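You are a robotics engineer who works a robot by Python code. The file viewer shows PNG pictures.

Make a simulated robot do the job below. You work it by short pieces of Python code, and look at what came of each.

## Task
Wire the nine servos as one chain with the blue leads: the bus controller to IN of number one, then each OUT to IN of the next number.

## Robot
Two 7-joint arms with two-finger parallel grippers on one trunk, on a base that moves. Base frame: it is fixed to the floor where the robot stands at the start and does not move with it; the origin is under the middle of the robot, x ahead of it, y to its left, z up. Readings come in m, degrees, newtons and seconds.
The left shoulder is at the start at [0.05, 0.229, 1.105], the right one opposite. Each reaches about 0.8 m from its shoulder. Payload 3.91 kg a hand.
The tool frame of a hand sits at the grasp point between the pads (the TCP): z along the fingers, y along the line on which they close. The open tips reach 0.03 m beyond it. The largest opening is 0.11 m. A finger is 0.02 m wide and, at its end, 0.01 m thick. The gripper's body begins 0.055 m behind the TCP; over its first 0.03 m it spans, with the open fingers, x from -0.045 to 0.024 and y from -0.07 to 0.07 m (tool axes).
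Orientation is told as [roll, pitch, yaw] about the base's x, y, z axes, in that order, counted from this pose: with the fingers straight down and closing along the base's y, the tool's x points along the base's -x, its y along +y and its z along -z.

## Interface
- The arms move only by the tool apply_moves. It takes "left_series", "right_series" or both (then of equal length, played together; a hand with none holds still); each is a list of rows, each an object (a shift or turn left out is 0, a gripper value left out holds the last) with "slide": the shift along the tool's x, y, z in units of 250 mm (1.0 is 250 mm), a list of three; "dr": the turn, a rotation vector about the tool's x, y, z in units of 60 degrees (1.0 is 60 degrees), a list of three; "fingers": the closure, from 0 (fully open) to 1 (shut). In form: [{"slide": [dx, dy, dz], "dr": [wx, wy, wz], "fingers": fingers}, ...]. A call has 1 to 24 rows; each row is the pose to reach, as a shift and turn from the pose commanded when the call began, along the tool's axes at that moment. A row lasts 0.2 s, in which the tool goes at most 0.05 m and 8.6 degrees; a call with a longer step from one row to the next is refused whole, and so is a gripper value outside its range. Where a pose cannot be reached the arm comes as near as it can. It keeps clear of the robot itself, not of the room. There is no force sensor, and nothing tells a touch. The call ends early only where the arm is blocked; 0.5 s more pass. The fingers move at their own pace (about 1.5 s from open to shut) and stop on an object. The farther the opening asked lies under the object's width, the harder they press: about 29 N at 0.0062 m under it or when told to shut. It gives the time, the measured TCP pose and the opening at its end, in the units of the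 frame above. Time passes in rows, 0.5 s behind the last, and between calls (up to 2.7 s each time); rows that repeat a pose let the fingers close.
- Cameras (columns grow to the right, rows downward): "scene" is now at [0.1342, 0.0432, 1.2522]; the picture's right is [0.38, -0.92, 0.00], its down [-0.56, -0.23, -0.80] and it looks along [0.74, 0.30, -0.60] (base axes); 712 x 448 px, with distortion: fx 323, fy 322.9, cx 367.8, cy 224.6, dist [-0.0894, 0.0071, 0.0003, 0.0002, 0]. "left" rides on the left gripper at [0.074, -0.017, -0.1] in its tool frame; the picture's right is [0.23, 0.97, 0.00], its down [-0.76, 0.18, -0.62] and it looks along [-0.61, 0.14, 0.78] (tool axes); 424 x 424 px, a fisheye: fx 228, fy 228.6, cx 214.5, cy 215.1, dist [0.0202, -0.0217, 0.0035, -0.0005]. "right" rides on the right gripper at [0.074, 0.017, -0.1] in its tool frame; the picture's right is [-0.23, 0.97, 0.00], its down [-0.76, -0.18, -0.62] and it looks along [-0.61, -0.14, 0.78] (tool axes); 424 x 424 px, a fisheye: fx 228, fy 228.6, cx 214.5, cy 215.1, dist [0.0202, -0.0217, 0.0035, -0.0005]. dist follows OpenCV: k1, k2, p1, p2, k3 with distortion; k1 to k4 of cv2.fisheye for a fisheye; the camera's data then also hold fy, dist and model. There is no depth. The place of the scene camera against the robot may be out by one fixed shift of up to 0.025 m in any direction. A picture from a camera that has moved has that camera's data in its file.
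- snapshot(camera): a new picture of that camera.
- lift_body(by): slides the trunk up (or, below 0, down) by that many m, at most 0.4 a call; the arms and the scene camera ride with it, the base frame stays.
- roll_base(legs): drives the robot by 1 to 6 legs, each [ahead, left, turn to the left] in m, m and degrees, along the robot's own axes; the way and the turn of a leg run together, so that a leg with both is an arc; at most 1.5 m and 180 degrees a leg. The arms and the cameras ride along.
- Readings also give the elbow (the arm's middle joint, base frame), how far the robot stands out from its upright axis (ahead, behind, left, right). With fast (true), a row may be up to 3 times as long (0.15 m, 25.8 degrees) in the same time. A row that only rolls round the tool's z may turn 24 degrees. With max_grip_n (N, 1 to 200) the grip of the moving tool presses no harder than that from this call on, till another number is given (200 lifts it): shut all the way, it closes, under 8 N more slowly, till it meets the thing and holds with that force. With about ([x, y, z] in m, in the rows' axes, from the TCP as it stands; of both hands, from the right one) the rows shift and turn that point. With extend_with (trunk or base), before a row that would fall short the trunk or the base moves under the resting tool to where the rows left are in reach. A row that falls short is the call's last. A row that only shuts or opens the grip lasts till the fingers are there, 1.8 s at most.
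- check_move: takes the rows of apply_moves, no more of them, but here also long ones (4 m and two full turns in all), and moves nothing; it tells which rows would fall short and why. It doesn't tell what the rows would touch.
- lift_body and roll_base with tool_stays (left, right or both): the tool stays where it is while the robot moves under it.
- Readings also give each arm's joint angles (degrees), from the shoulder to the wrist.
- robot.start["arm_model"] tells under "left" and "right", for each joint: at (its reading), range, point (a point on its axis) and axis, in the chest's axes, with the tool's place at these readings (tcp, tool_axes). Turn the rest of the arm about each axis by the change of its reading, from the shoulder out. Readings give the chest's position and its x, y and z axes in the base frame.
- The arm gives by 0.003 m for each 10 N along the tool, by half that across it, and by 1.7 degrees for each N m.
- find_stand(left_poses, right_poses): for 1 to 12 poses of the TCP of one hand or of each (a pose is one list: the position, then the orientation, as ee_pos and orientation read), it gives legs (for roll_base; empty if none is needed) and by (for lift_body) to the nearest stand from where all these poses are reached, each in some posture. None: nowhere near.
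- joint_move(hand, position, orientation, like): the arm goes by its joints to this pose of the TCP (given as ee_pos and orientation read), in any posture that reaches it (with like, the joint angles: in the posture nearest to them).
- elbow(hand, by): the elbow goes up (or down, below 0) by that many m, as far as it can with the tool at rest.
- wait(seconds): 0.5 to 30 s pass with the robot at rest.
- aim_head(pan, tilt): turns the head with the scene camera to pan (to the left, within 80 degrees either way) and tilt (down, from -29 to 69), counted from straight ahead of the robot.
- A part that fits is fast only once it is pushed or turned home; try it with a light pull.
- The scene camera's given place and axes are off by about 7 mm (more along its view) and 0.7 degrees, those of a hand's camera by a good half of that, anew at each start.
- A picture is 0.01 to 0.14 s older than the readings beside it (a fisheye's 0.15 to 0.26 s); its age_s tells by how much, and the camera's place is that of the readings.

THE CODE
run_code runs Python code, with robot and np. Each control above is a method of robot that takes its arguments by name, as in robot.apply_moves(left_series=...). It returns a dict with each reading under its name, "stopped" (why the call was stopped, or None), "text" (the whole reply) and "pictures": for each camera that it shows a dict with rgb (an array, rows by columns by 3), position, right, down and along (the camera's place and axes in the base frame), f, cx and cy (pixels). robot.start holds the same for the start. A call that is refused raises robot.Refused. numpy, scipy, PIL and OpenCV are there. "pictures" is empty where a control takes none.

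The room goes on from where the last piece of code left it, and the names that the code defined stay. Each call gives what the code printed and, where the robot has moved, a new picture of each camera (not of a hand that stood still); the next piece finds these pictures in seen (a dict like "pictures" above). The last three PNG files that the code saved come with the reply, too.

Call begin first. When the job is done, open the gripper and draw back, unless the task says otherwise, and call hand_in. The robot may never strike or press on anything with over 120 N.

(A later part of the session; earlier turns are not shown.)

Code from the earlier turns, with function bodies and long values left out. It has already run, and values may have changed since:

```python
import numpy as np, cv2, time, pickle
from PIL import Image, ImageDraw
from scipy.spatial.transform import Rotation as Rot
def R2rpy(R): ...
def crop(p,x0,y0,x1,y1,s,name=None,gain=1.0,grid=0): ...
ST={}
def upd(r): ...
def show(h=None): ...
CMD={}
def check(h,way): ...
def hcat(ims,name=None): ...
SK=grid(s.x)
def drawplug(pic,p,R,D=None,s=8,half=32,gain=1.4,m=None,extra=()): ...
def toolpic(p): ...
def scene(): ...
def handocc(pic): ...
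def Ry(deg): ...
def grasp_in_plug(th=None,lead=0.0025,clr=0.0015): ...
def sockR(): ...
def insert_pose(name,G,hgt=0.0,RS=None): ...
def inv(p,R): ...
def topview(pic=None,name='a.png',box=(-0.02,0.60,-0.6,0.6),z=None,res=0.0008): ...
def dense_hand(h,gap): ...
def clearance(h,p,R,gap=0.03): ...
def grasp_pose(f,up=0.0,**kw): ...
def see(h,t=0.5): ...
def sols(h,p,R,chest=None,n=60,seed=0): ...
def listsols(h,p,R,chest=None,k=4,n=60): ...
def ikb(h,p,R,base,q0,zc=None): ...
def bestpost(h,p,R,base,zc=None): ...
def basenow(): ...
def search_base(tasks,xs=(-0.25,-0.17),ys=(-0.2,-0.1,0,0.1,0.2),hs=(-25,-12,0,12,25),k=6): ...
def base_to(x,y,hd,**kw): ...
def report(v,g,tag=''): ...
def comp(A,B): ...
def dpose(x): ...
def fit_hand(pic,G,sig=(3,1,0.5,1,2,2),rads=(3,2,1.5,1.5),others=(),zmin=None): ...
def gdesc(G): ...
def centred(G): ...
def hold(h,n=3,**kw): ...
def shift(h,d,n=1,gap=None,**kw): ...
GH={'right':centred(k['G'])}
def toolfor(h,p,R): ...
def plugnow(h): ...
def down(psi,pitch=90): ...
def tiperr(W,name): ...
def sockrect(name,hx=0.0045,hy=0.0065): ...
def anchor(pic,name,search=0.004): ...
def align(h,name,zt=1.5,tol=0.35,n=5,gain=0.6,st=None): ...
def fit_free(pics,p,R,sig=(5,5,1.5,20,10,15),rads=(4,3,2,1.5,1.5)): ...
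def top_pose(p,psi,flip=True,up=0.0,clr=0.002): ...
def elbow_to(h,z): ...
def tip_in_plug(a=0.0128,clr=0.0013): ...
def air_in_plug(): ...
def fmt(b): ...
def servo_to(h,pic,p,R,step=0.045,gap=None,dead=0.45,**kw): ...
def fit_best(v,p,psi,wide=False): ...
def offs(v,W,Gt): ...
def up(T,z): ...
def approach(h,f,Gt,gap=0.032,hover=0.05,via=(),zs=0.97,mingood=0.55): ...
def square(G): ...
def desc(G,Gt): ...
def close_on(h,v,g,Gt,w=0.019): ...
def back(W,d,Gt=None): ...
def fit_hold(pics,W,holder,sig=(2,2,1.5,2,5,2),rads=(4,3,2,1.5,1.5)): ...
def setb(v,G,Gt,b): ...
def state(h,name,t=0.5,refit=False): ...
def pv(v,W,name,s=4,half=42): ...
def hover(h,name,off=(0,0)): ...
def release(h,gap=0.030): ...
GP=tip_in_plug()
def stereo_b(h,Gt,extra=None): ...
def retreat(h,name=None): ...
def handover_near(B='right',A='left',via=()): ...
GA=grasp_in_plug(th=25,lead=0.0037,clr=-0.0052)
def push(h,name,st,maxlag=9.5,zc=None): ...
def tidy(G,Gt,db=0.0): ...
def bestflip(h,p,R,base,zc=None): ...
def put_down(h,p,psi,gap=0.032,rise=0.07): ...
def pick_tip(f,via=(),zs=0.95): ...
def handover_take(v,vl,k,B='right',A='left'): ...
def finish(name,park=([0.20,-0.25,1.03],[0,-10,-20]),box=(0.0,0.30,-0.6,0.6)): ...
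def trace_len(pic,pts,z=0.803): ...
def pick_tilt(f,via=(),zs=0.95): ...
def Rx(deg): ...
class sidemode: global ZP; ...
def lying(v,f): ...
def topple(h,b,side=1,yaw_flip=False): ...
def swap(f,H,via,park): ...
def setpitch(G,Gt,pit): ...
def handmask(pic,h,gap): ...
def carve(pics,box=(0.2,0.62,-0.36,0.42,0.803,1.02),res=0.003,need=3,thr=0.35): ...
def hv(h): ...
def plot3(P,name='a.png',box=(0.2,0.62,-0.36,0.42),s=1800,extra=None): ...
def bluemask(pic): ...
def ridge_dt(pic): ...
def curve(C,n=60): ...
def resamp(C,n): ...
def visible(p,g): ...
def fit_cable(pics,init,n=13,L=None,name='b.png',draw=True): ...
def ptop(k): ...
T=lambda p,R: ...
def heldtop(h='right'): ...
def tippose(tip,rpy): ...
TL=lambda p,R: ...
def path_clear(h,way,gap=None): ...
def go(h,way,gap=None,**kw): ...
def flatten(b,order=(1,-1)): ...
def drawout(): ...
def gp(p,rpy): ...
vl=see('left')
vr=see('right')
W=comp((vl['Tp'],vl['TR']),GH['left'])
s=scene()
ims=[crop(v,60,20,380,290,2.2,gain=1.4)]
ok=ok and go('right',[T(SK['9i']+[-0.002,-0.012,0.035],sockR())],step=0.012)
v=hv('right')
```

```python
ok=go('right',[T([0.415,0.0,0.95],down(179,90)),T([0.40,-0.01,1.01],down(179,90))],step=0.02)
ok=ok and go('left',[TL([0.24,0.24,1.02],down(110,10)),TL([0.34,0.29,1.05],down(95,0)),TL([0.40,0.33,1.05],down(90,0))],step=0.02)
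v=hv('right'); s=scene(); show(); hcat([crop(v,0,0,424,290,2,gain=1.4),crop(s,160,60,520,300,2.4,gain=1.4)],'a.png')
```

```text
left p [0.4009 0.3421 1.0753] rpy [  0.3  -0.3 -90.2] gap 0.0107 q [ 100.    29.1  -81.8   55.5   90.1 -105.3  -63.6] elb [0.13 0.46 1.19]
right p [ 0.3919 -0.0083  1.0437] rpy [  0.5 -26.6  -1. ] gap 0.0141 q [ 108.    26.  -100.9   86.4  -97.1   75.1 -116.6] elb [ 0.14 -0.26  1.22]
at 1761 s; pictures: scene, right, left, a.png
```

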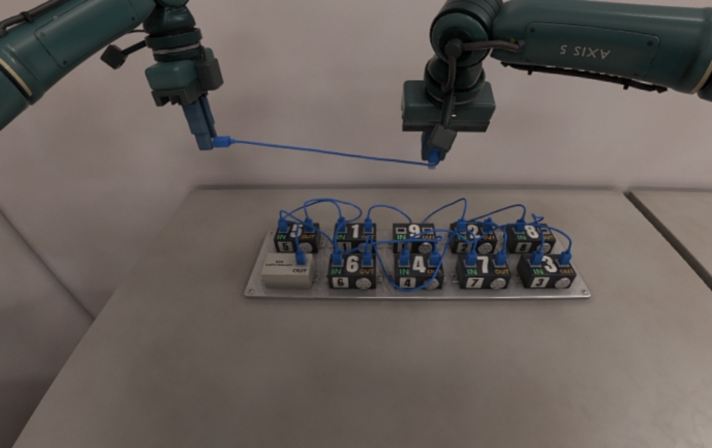

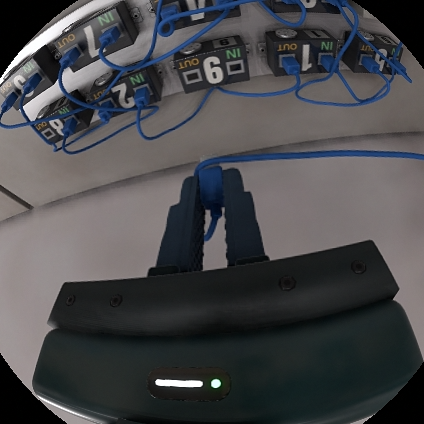

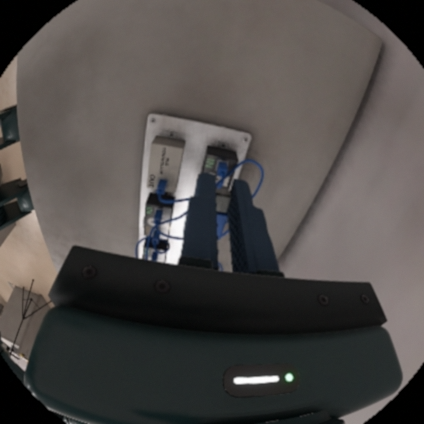

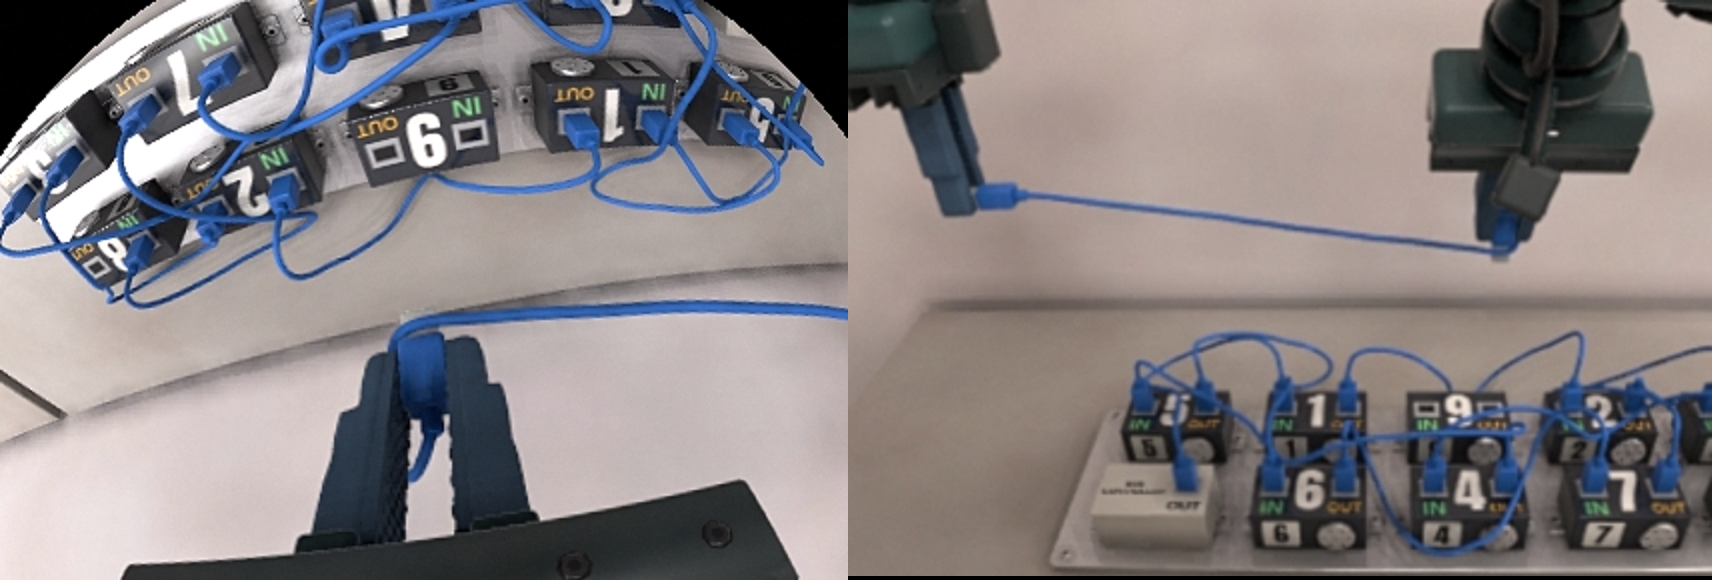

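```python
shift('left',[-0.02,-0.07,0],5); v=hv('right'); ims=[crop(v,120,100,330,290,2.5,gain=1.4)]
ok=go('right',[T([0.39,-0.01,1.10],down(179,85))],step=0.02); ok=go('left',[TL([0.37,0.22,0.98],down(90,0))],step=0.02)
v=hv('right'); s=scene(); show(); hcat(ims+[crop(v,120,100,330,290,2.5,gain=1.4),crop(s,200,30,520,300,1.8,gain=1.4)],'a.png')
```

```text
left p [0.3687 0.2336 1.0029] rpy [  0.3  -0.7 -90. ] gap 0.0107 q [ 93.1  24.7 -83.6  70.5  90.4 -97.5 -44.5] elb [0.15 0.44 1.15]
right p [ 0.3847 -0.0092  1.1312] rpy [ -0.  -21.4  -0.8] gap 0.0141 q [ 114.5   22.9  -95.4   76.8  -86.5   87.  -125.1] elb [ 0.13 -0.24  1.25]
at 1766 s; pictures: scene, right, left, a.png
```

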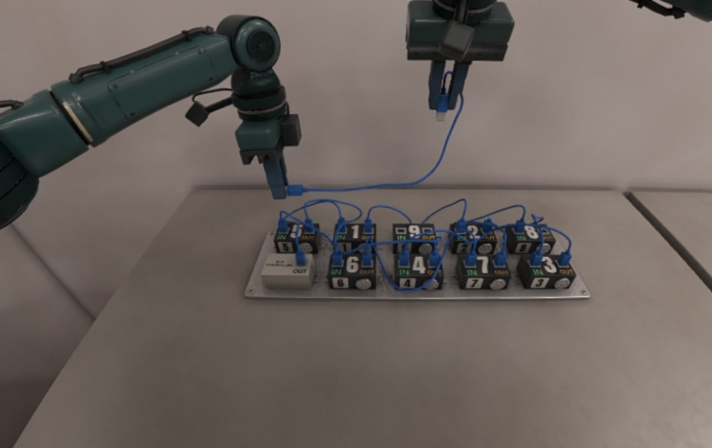

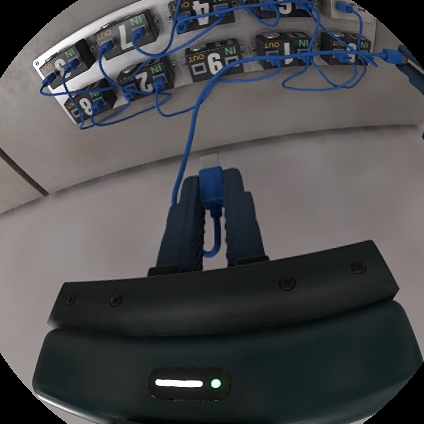

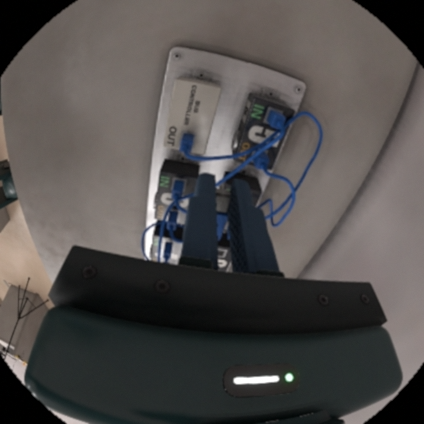

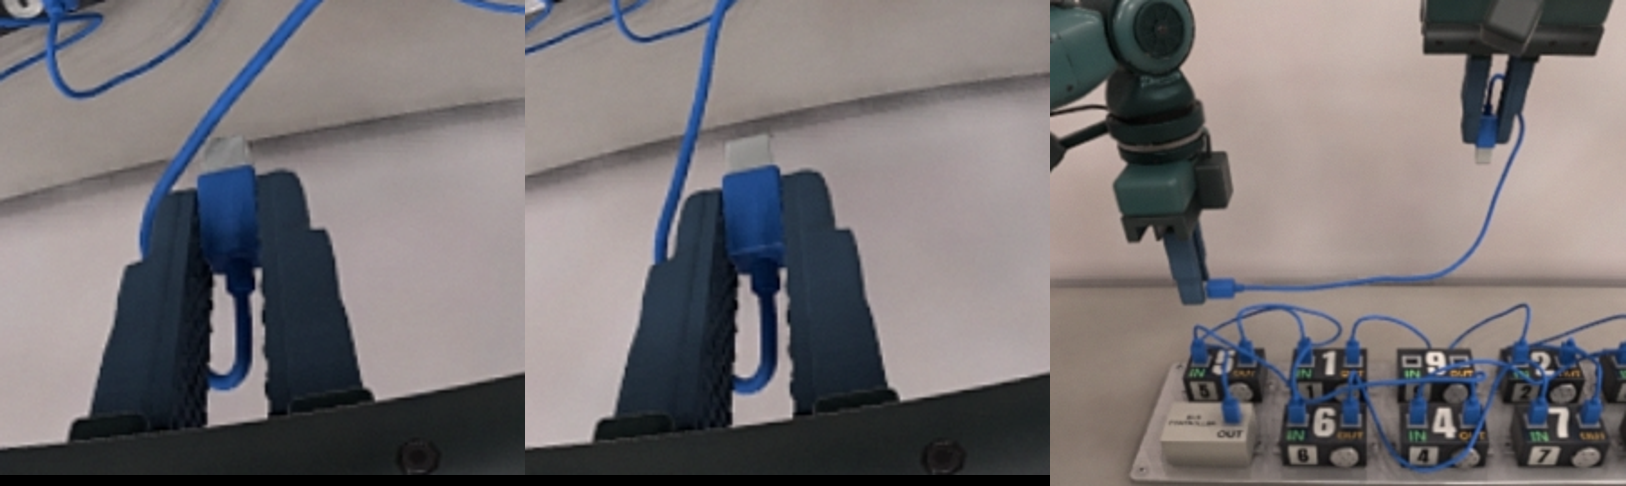

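```python
for h in ('right','left'):
    v=see(h); k=fit_hand(v,GH[h],sig=(1.5,.5,0.6,.7,2,1)); print(h,desc(GH[h],GA if h=='right' else GP),desc(k['G'],GA if h=='right' else GP),round(k['good'],2))
way=[TL([0.49,0.22,0.985],down(80,0)@Rx(-20))]; print(R2rpy(way[0][1]),way[0][1][:,2],check('left',way))
way=[TL([0.49,0.22,0.985],down(80,0)@Rx(20))]; print(R2rpy(way[0][1]),way[0][1][:,2],check('left',way))
```

```text
right [-0.64 -0.08  2.19  0.   -1.27  0.  ] [-0.6  -0.14  2.05 -0.04 -0.76  0.34] 0.85
left [-0.51 -0.14 -0.08  0.01 -0.58 -0.04] [-0.99 -0.24 -0.    0.02 -0.34  0.38] 0.52
[  20.0064   -0.563  -100.1618] [ 0.3351 -0.0694 -0.9396] every row is in reach
[-19.9955  -0.5353 -99.762 ] [-0.3385  0.0493 -0.9397] left hand would fall short: row 1 (row 1: the arm is stretched; short by 0.073 m and 13.0 degrees; no clear posture reaches the last pose from here; it does with the base 0.2 m ahead and 0.0 to the left; with extend_with the robot looks for a place from which the rows are in reach)
at 1767 s; pictures: scene
```

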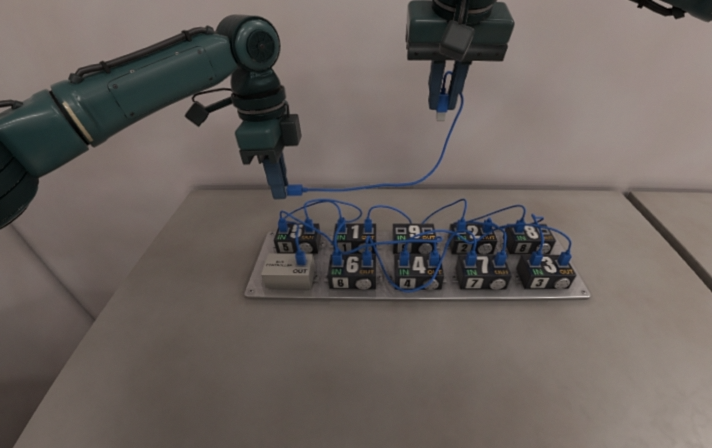

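```python
RL=down(70,0)@Rx(-20)
ok=go('left',[TL([0.53,0.22,0.985],RL)],step=0.02) and go('right',[T([0.41,0.02,1.02],down(179,90))],step=0.02); v=hv('right'); ims=[crop(v,60,20,424,290,2,gain=1.4)]
ok=ok and go('left',[TL([0.54,0.25,0.965],RL)],step=0.02) and go('right',[T([0.415,0.025,0.945],down(179,90))],step=0.02); v=hv('right'); ims.append(crop(v,60,20,424,290,2,gain=1.4))
hcat(ims,'a.png'); show()
```

```text
NOT REACHED 0 left hand would fall short: row 1 (row 1: the arm is stretched; short by 0.008 m and 1.0 degrees; no clear posture reaches the last pose from here; it does with the base 0.1 m ahead and 0.0 to the left; it does with the tool turned by [18.0, -23.0, 7.0] degrees about the base axes; with extend_with the robot looks for a place from which the rows are in reach)
left p [0.3687 0.2336 1.003 ] rpy [  0.3  -0.7 -90. ] gap 0.0107 q [ 93.1  24.8 -83.6  70.5  90.4 -97.5 -44.6] elb [0.15 0.44 1.15]
right p [ 0.3848 -0.0092  1.1311] rpy [ -0.  -21.4  -0.8] gap 0.0141 q [ 114.5   22.9  -95.4   76.8  -86.5   87.  -125.1] elb [ 0.13 -0.24  1.25]
at 1768 s; pictures: scene, a.png
```

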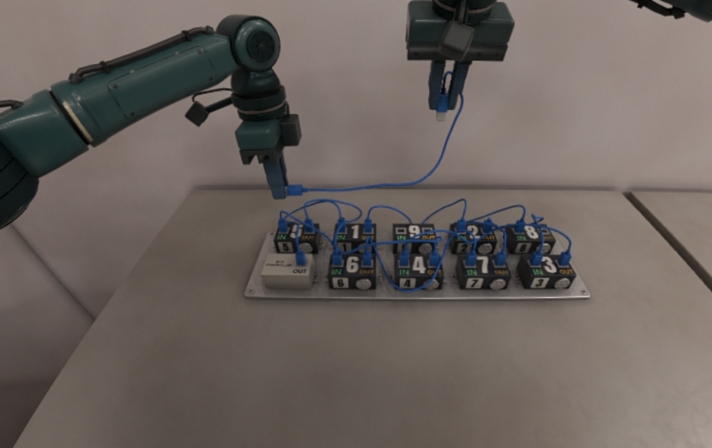

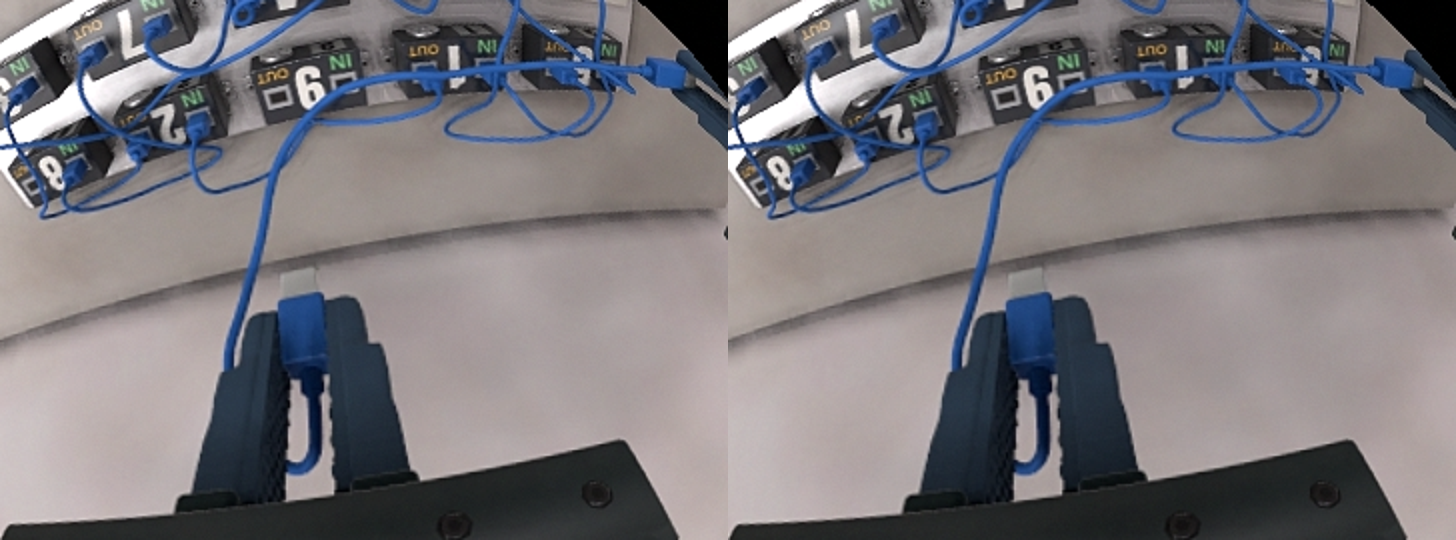

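```python
RL=down(75,0)@Rx(-35)
ok=go('left',[TL([0.53,0.22,0.985],RL)],step=0.02) and go('right',[T([0.41,0.02,1.02],down(179,90))],step=0.02); v=hv('right'); ims=[crop(v,60,20,424,290,2,gain=1.4)]
ok=ok and go('left',[TL([0.54,0.245,0.965],RL)],step=0.02) and go('right',[T([0.41,0.025,0.945],down(179,90))],step=0.02); v=hv('right'); ims.append(crop(v,60,20,424,290,2,gain=1.4))
hcat(ims,'a.png'); show()
```

```text
left p [0.5307 0.2622 0.9838] rpy [  35.    -0.2 -105.5] gap 0.0107 q [ 85.8  21.1 -79.7  50.1  73.6 -59.9 -75.8] elb [0.15 0.41 1.12]
right p [0.4014 0.026  0.9768] rpy [  0.2 -26.1  -1.1] gap 0.0141 q [ 100.3   19.8 -103.5   82.3 -103.2   70.3 -111.8] elb [ 0.16 -0.22  1.19]
at 1775 s; pictures: scene, right, left, a.png
```

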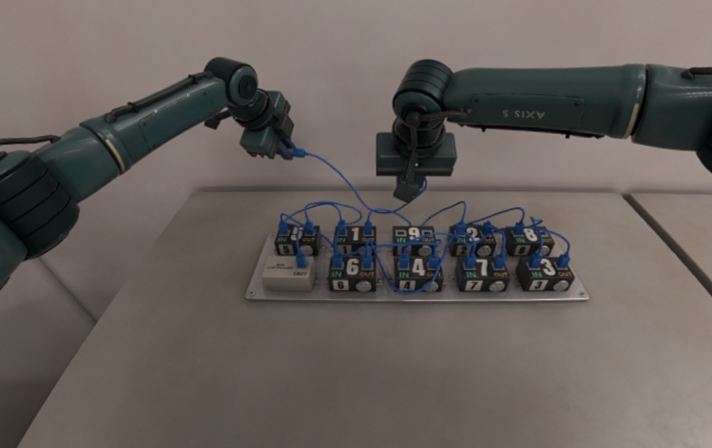

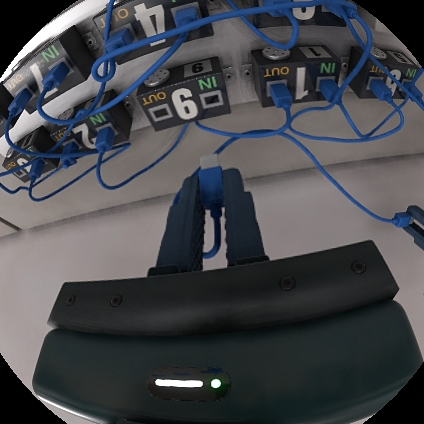

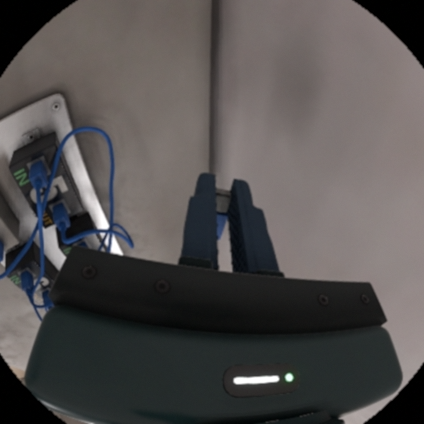

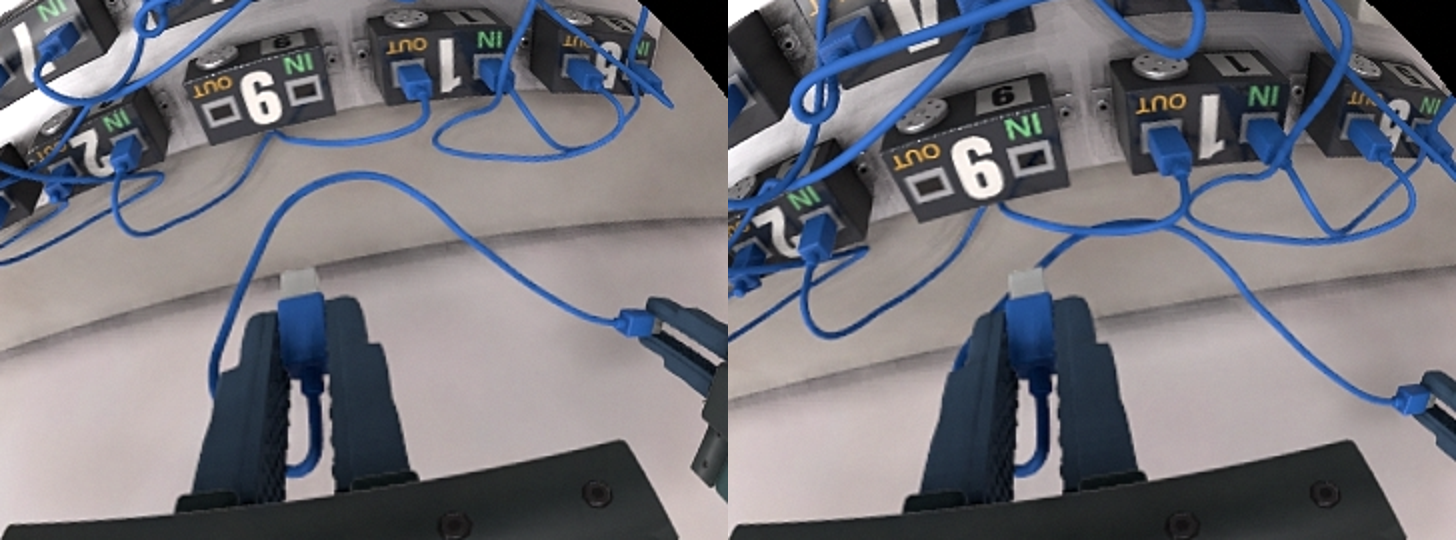

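```python
ok=go('right',[T([0.414,0.03,0.905],sockR())],step=0.012) and go('left',[TL([0.54,0.26,0.96],RL)],step=0.02) and go('right',[T(SK['9i']+[-0.003,0,0.032],sockR())],step=0.012)
print(ok); st=hover('right','9i'); v,W,e=st
hcat([pv(v,W,'9i').resize((672,672),Image.BICUBIC),crop(v,70,50,370,290,2.8,gain=1.4)],'a.png')
```

```text
True
  loc 10 tip [-0.13 -0.01 12.53] [-0.17 -0.08  0.07] gap 0.0141  slip -0.06 good 0.63
  loc 9 tip [0.84 0.06 3.15] [-0.17 -0.06  0.13] gap 0.0141  slip -0.01 good 0.63
  loc 9 tip [-0.1  -0.21  1.72] [-0.17 -0.1   0.1 ] gap 0.0141
at 1782 s; pictures: scene, right, left, a.png
```

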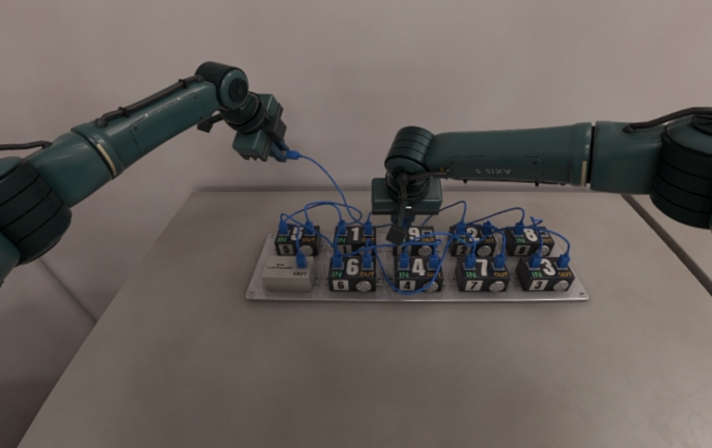

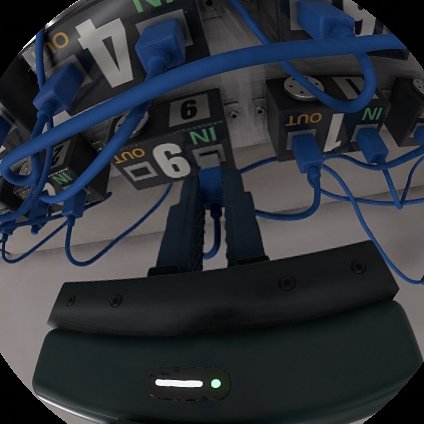

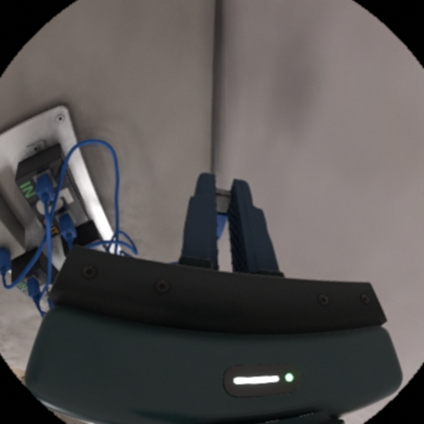

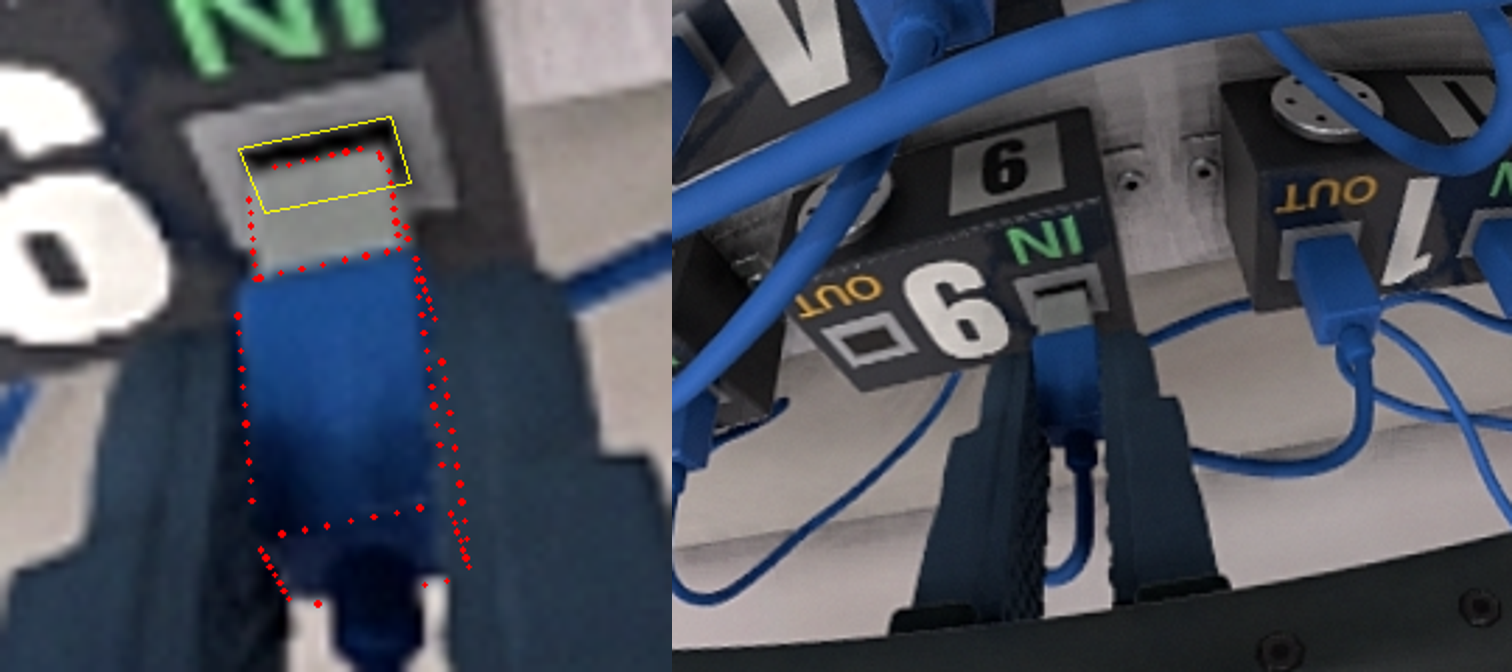

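```python
ok=push('right','9i',st); print(ok)
if ok:
    v1,v2=drawout(); go('right',[([0.27,-0.17,1.06],[0,-10,-10])],gap=0.034); s=scene()
    hcat([crop(v1,70,50,370,290,2.2,gain=1.5),crop(s,240,100,600,320,2.4,gain=1.4)],'b.png')
show()
```

```text
loc 7 tip [-0.59  0.06 -2.92] [-0.12 -0.25  0.13] gap 0.0141  slip -0.08 good 0.57
  loc 6 tip [-0.58  0.13 -6.47] [-0.17 -0.21  0.12] gap 0.0141  slip -0.05 good 0.57
  loc 6 tip [-0.73  0.17 -6.94] [-0.14 -0.41 -0.01] gap 0.0141  slip -0.08 good 0.58
  loc 6 tip [-0.58  0.15 -7.96] [-0.2  -0.57  0.02] gap 0.0141  slip -0.07 good 0.58
  loc 5 tip [ -0.49   0.09 -10.76] [-0.14 -0.45  0.02] gap 0.0141  slip -0.05 good 0.63
  loc 5 tip [ -0.52   0.14 -12.4 ] [-0.18 -0.58  0.02] gap 0.0141  slip 0.25 good 0.45
  loc 5 tip [ -0.59   0.14 -12.41] [-0.29 -0.69 -0.07] gap 0.0141  slip 0.35 good 0.50
lag 9.9 depth -12.76 home True
  loc 5 tip [ -0.7    0.14 -12.27] [-0.28  0.3   0.04] gap 0.0141  slip 0.15 good 0.45
holds under a light pull True
True
left p [0.5313 0.2757 0.9804] rpy [  35.2   -0.8 -105.5] gap 0.0107 q [ 85.1  22.8 -79.   50.7  74.1 -59.5 -77.2] elb [0.15 0.42 1.12]
right p [ 0.2707 -0.1691  1.0582] rpy [  0.3 -10.   -9.9] gap 0.034 q [ 113.8   56.4  -99.9  107.6  -83.2   90.6 -119.2] elb [ 0.04 -0.39  1.21]
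at 1799 s; pictures: scene, right, a.png, b.png
```

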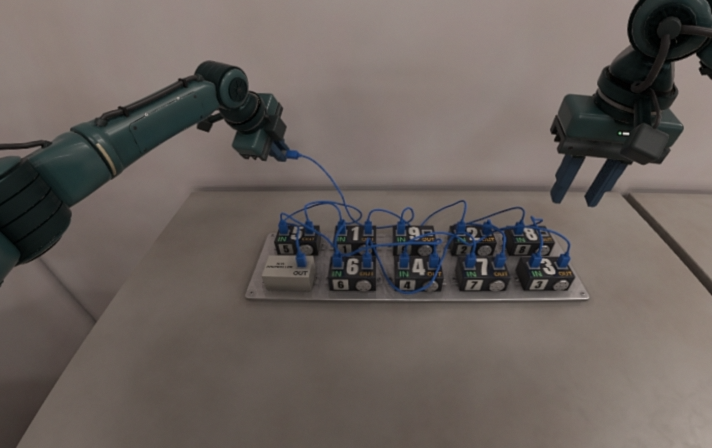

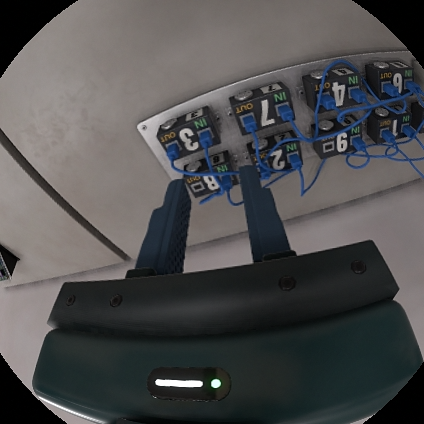

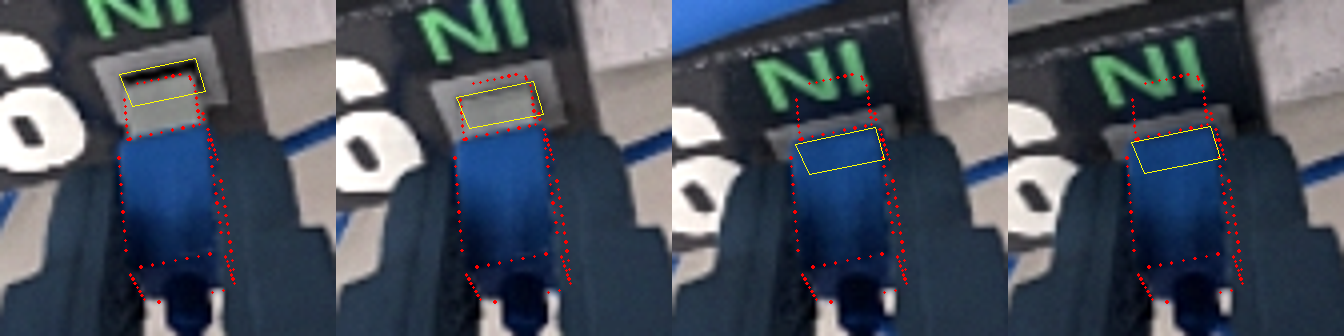

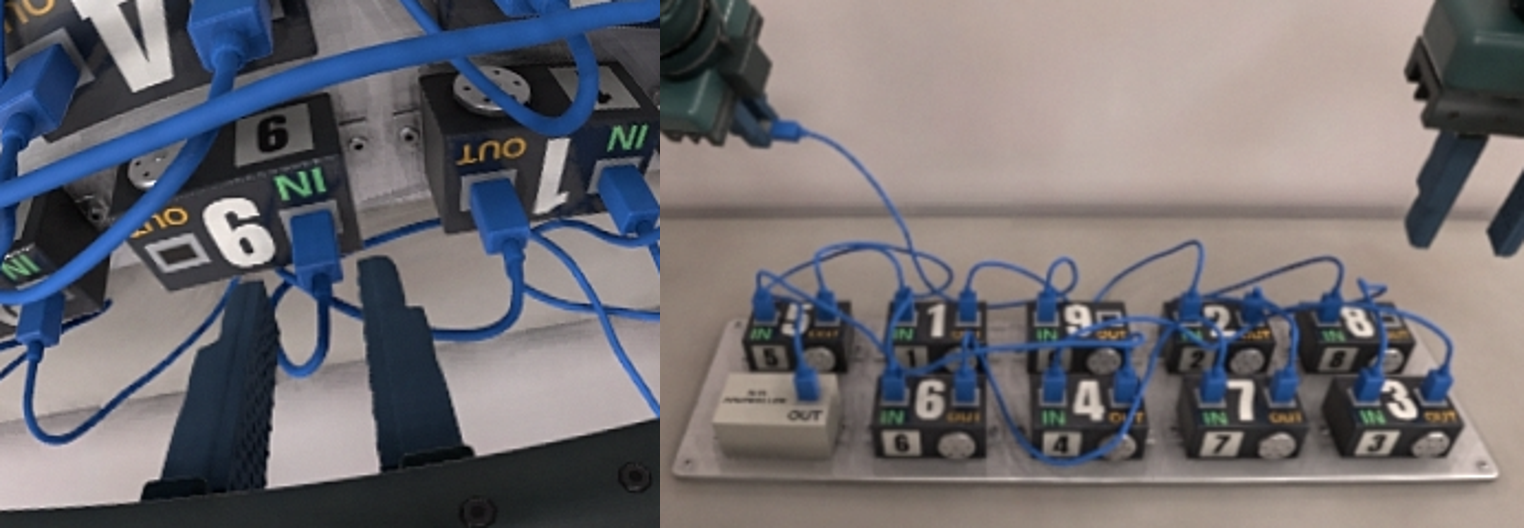

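```python
for H in ([0.24,0.08,1.05],[0.28,0.08,1.08],[0.22,0.07,1.02]):
    W=(np.array(H),down(122,25)); print(H,fmt(bestflip('left',*comp(W,GP),basenow())),fmt(bestpost('right',*comp(W,GA),basenow())))
ok=go('left',[TL([0.50,0.20,1.04],down(80,0)@Rx(-30)),TL([0.44,0.14,1.12],down(95,10)@Rx(-20))],step=0.02); s=scene(); I=crop(s,260,20,600,320,2.4,'a.png',gain=1.4); show()
```

```text
[0.24, 0.08, 1.05] (32, [94, 29, -75, 112, 89, -81, 25]) (25, [85, 29, -68, 86, -60, 90, -60])
[0.28, 0.08, 1.08] (37, [102, 27, -81, 101, 96, -78, 17]) (19, [89, 23, -67, 72, -59, 96, -65])
[0.22, 0.07, 1.02] (28, [100, 29, -87, 116, 89, -71, 31]) (28, [81, 33, -69, 93, -62, 87, -59])
left p [0.4295 0.1571 1.1401] rpy [ 19.8 -10.9 -85.3] gap 0.0107 q [101.2  13.2 -74.   58.7  81.1 -90.7 -38.7] elb [0.16 0.37 1.21]
right p [ 0.271  -0.1689  1.0581] rpy [  0.2 -10.   -9.9] gap 0.034 q [ 113.9   56.2 -100.5  107.7  -83.3   90.2 -119. ] elb [ 0.04 -0.39  1.21]
at 1803 s; pictures: scene, left, a.png
```

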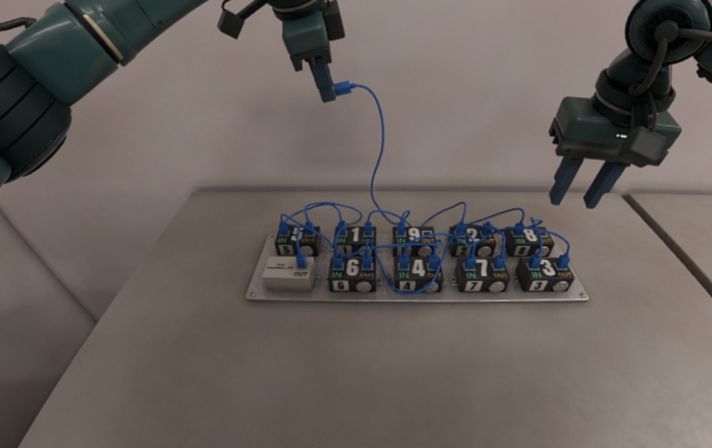

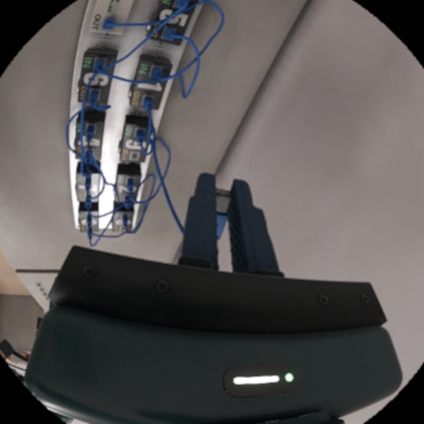

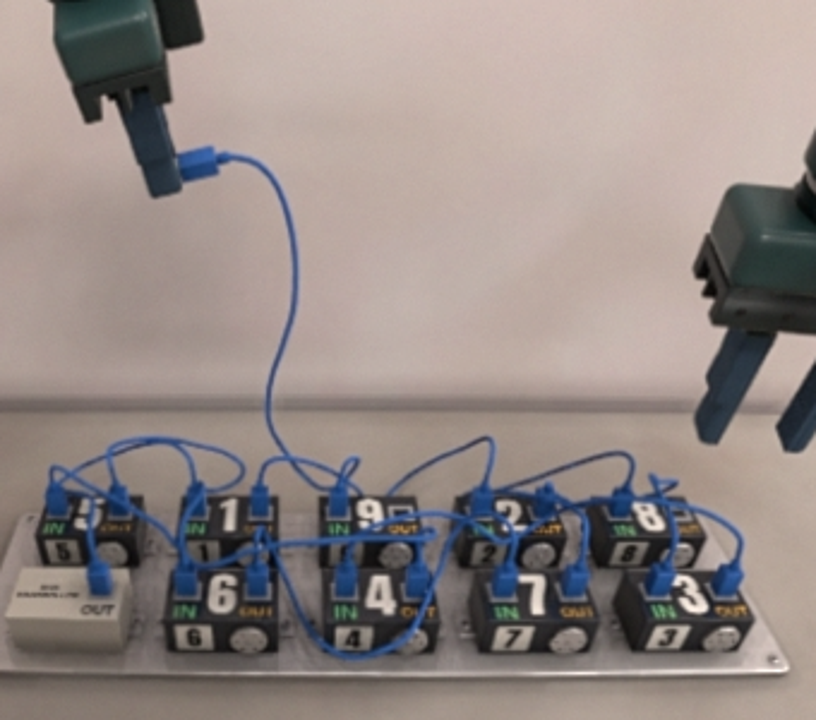

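```python
base_to(-0.165,0.04,0)
upd(robot.lift_body(by=0.09,tool_stays='left')); CMD.clear(); print(ST['chest'][2])
for H in ([0.36,0.05,1.10],[0.40,0.04,1.10],[0.38,0.03,1.12]):
    for ps in (110,122):
        W=(np.array(H),down(ps,25)); print(H,ps,fmt(bestflip('left',*comp(W,GP),basenow())),fmt(bestpost('right',*comp(W,GA),basenow())))
show(); s=scene(); crop(s,240,20,600,340,2.4,'a.png',gain=1.4)
```

```text
base [-0.1641  0.0399  0.5506] 1.1409
1.2289
[0.36, 0.05, 1.1] 110 (43, [94, 28, -85, 89, 98, -72, -9]) (28, [83, 20, -69, 66, -68, 87, -63])
[0.36, 0.05, 1.1] 122 (45, [96, 28, -87, 94, 92, -70, 8]) (19, [86, 14, -70, 53, -65, 96, -78])
[0.4, 0.04, 1.1] 110 (42, [93, 22, -84, 77, 98, -73, -16]) (24, [86, 14, -69, 49, -68, 91, -72])
[0.4, 0.04, 1.1] 122 (44, [95, 22, -86, 82, 93, -71, 1]) (3, [88, 3, -66, 28, -72, 103, -91])
[0.38, 0.03, 1.12] 110 (40, [95, 22, -83, 81, 98, -75, -11]) (24, [86, 19, -68, 58, -66, 91, -67])
[0.38, 0.03, 1.12] 122 (42, [97, 23, -85, 86, 93, -73, 5]) (15, [89, 11, -70, 43, -64, 100, -83])
left p [0.4548 0.108  1.1406] rpy [ 20.  -10.7 -85.3] gap 0.0107 q [ 92.6  17.2 -77.1  67.3  76.9 -83.4 -34.5] elb [0.18 0.35 1.25]
right p [ 0.2968 -0.2168  1.1496] rpy [  0.1  -9.9 -10. ] gap 0.034 q [ 114.1   56.1 -100.2  107.5  -83.1   90.6 -119.1] elb [ 0.07 -0.44  1.3 ]
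at 1807 s; pictures: scene, right, left, a.png
```

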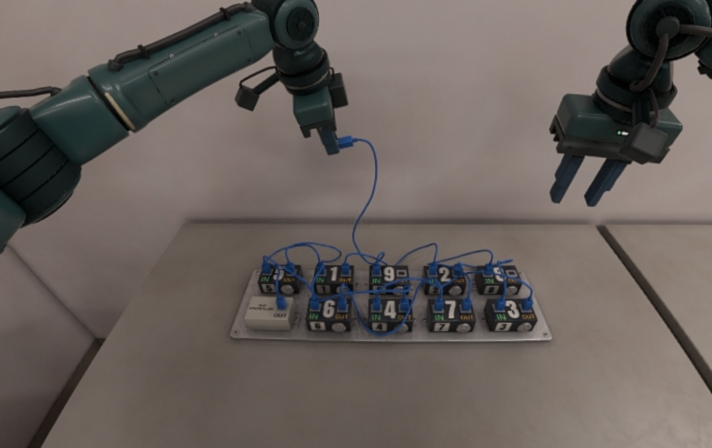

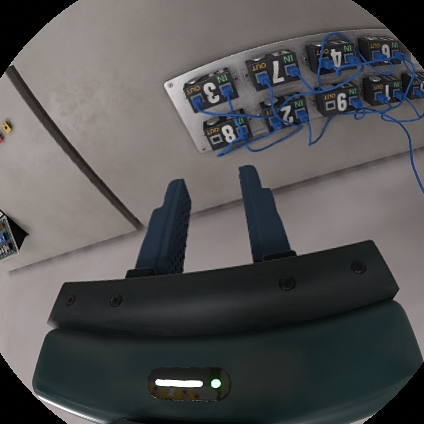

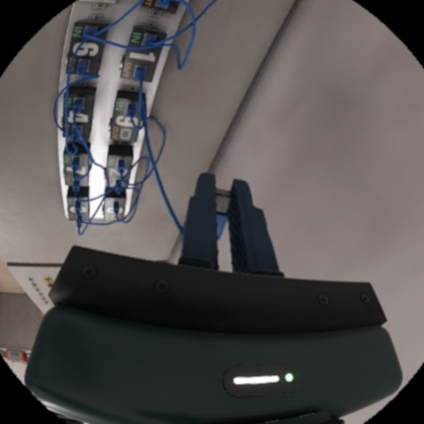

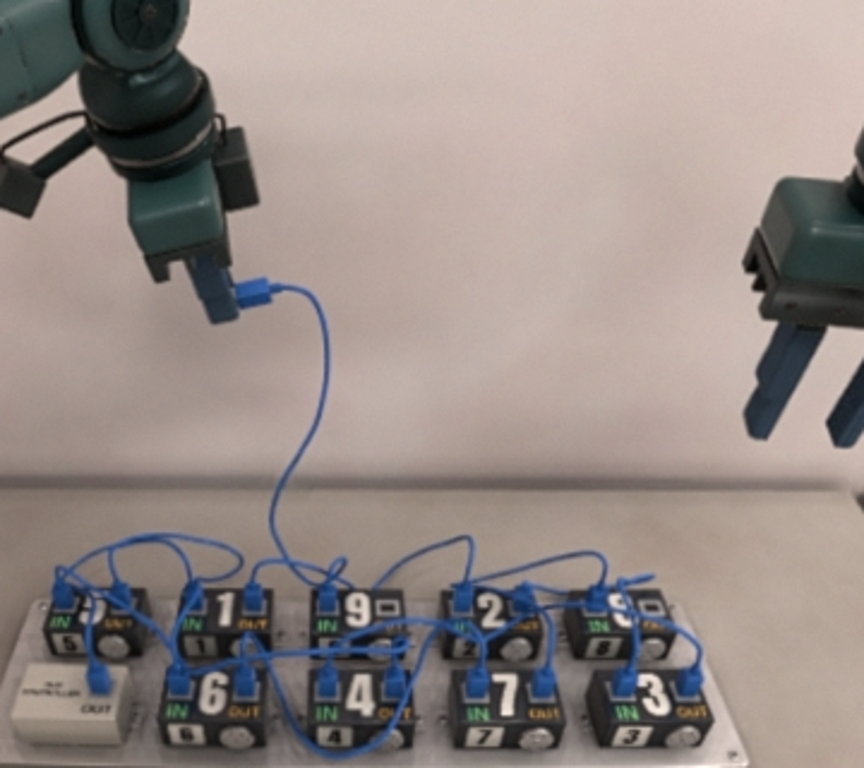

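```python
go('right',[([0.27,-0.27,1.16],[0,-10,-10])])
ok=go('left',[TL([0.49,0.03,1.13],down(100,20)@Rx(-25)),TL([0.44,-0.03,1.16],down(105,25)@Rx(-15))],step=0.02); s=scene(); I=crop(s,290,60,560,340,2.4,gain=1.4)
ok=ok and go('left',[TL([0.36,0.02,1.13],down(110,25))],step=0.02); s=scene(); hcat([I,crop(s,290,60,560,340,2.4,gain=1.4)],'b.png')
if ok:
    r=handover_near()
    if r:
        I=handover_take(*r)
        if I is not None:
            I.save('a.png'); go('left',[([0.20,0.28,1.16],[0,0,-60])])
show()
```

```text
hand-over [1.66 0.32 0.27 0.56 1.09 0.8 ] 0.89 [-23.8  -1.3  43.2  -0.7  -1.   -0.9]
 hand-over [1.9  0.17 0.36 0.2  1.39 1.48] 0.78 [-8.6  0.7 17.6  0.2 -0.5 -0.7]
 hand-over [ 1.7   0.07  0.67 -0.72  1.53  0.82] 0.76 [ 0.3 -1.2 -0.1  1.  -0.2  0.4]
 hand-over [ 2.01  0.67  0.23  3.85  0.09 -0.16] 0.71 [-0.4 -0.1  1.  -3.5  1.3  1.4]
prior [ 0.65  0.   -0.29  0.   -1.22  0.  ]
mono [ 0.2  -0.1  -0.54  0.   -0.48 -0.21] 0.56
with left [-0.26 -0.23  0.14  0.11 -1.55 -1.03] 0.62
set [-0.15 -0.21 -0.06  0.   -0.99 -0.19] 0.58
left p [0.2001 0.281  1.161 ] rpy [  0.   -0.3 -60.1] gap 0.0317 q [  95.9   58.7  -72.4  120.   104.4 -107.6    3.3] elb [0.06 0.53 1.25]
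right p [ 0.3649 -0.0031  1.1548] rpy [ -1.   38.8 -69.5] gap 0.0138 q [101.6  24.9 -96.9  66.1 -42.6  80.1 -72. ] elb [ 0.17 -0.3   1.29]
at 1829 s; pictures: scene, right, left, b.png, a.png
```

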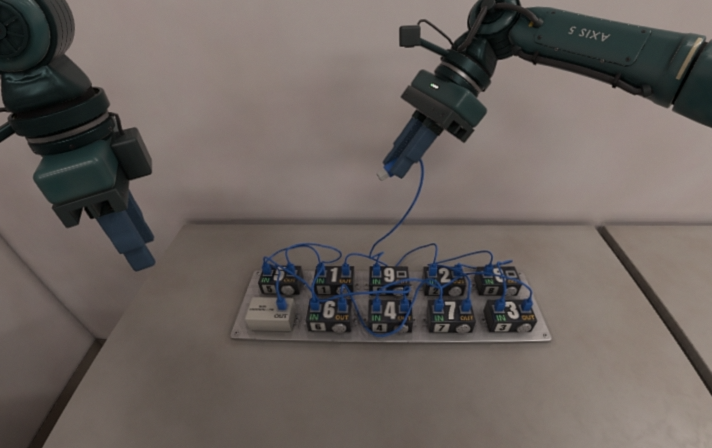

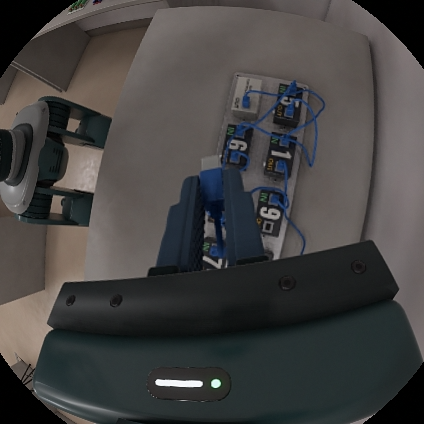

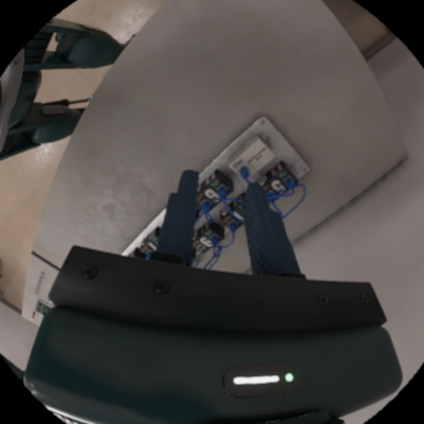

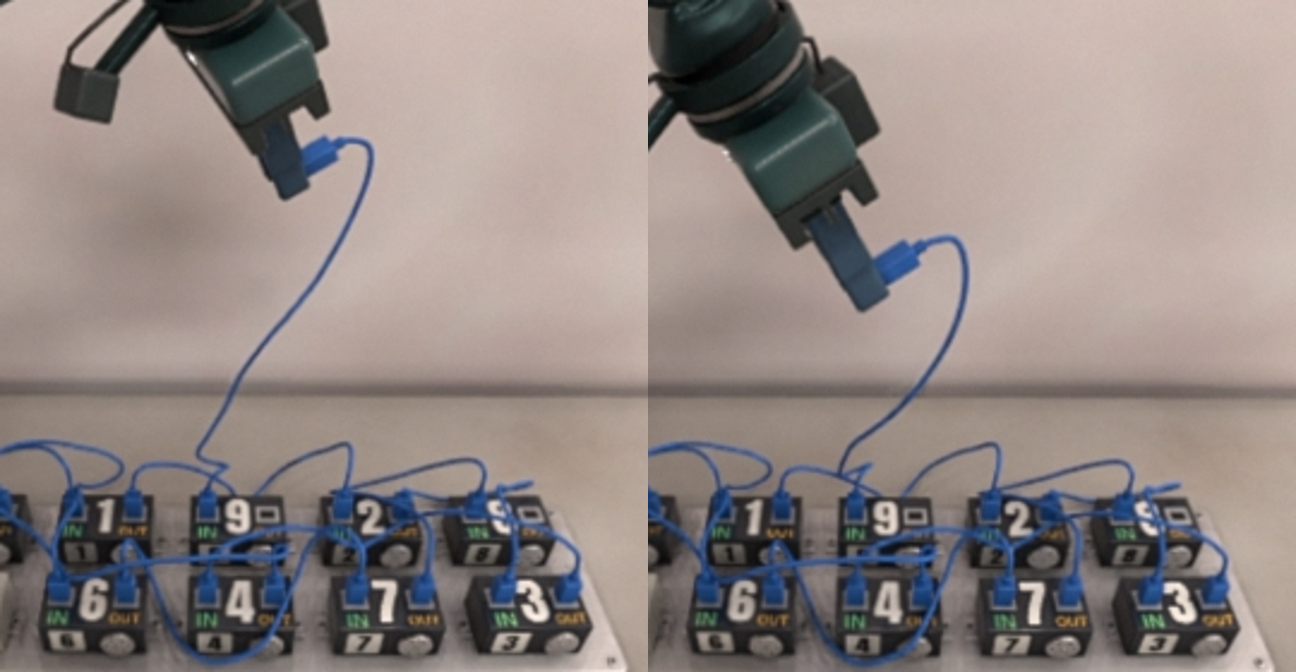

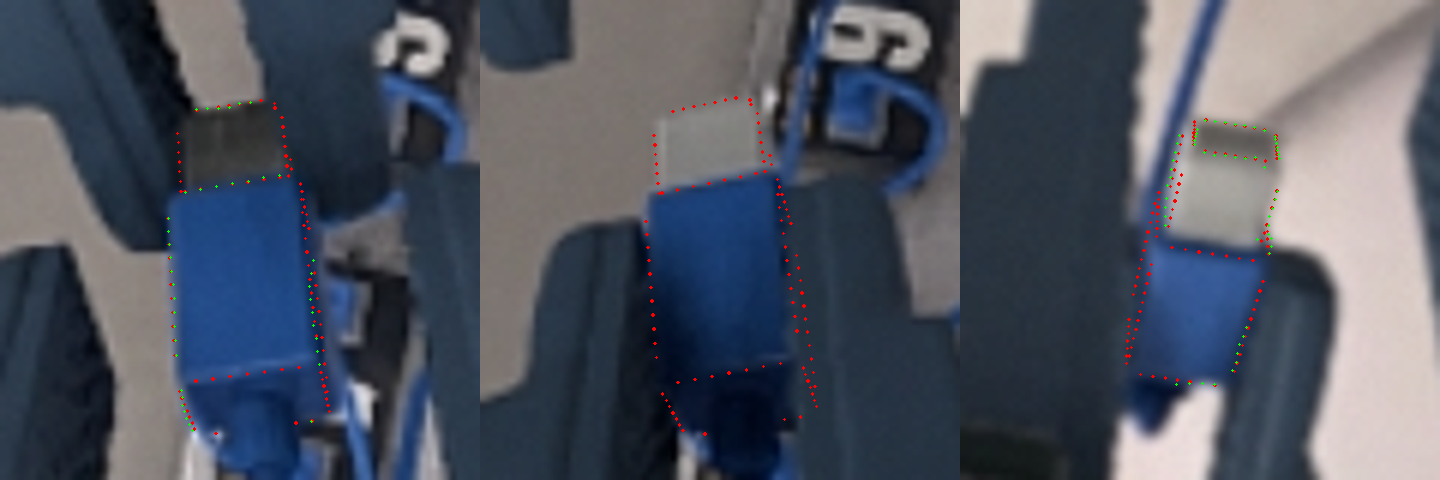

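```python
ok=go('right',[T([0.40,-0.01,1.13],down(140,60)),T([0.44,-0.03,1.11],down(175,88))],step=0.025)
if ok:
    upd(robot.lift_body(by=-0.05)); CMD.clear(); base_to(-0.165,-0.08,0); s=scene(); I=crop(s,220,60,520,340,2.4,gain=1.4)
    upd(robot.lift_body(by=-0.05)); CMD.clear()
    ok=go('right',[T([0.43,-0.225,0.97],down(179,90))],step=0.02); s=scene(); v=hv('right'); hcat([I,crop(s,220,60,520,340,2.4,gain=1.4)],'b.png'); crop(v,40,0,424,290,2.4,'a.png',gain=1.4)
show(); print(ST['chest'][2])
```

```text
base [-0.1669 -0.0818  0.5506] 1.1802
left p [0.201  0.1596 1.0621] rpy [ -0.3   0.1 -60.3] gap 0.0317 q [  96.4   58.6  -73.2  119.8  104.7 -107.5    3.2] elb [0.06 0.41 1.16]
right p [ 0.4195 -0.2257  1.0021] rpy [ -0.4 -26.1  -1.1] gap 0.0138 q [ 112.2   30.6 -114.4   90.   -94.3   64.8 -117.3] elb [ 0.14 -0.45  1.23]
1.1312
at 1839 s; pictures: scene, right, left, b.png, a.png
```

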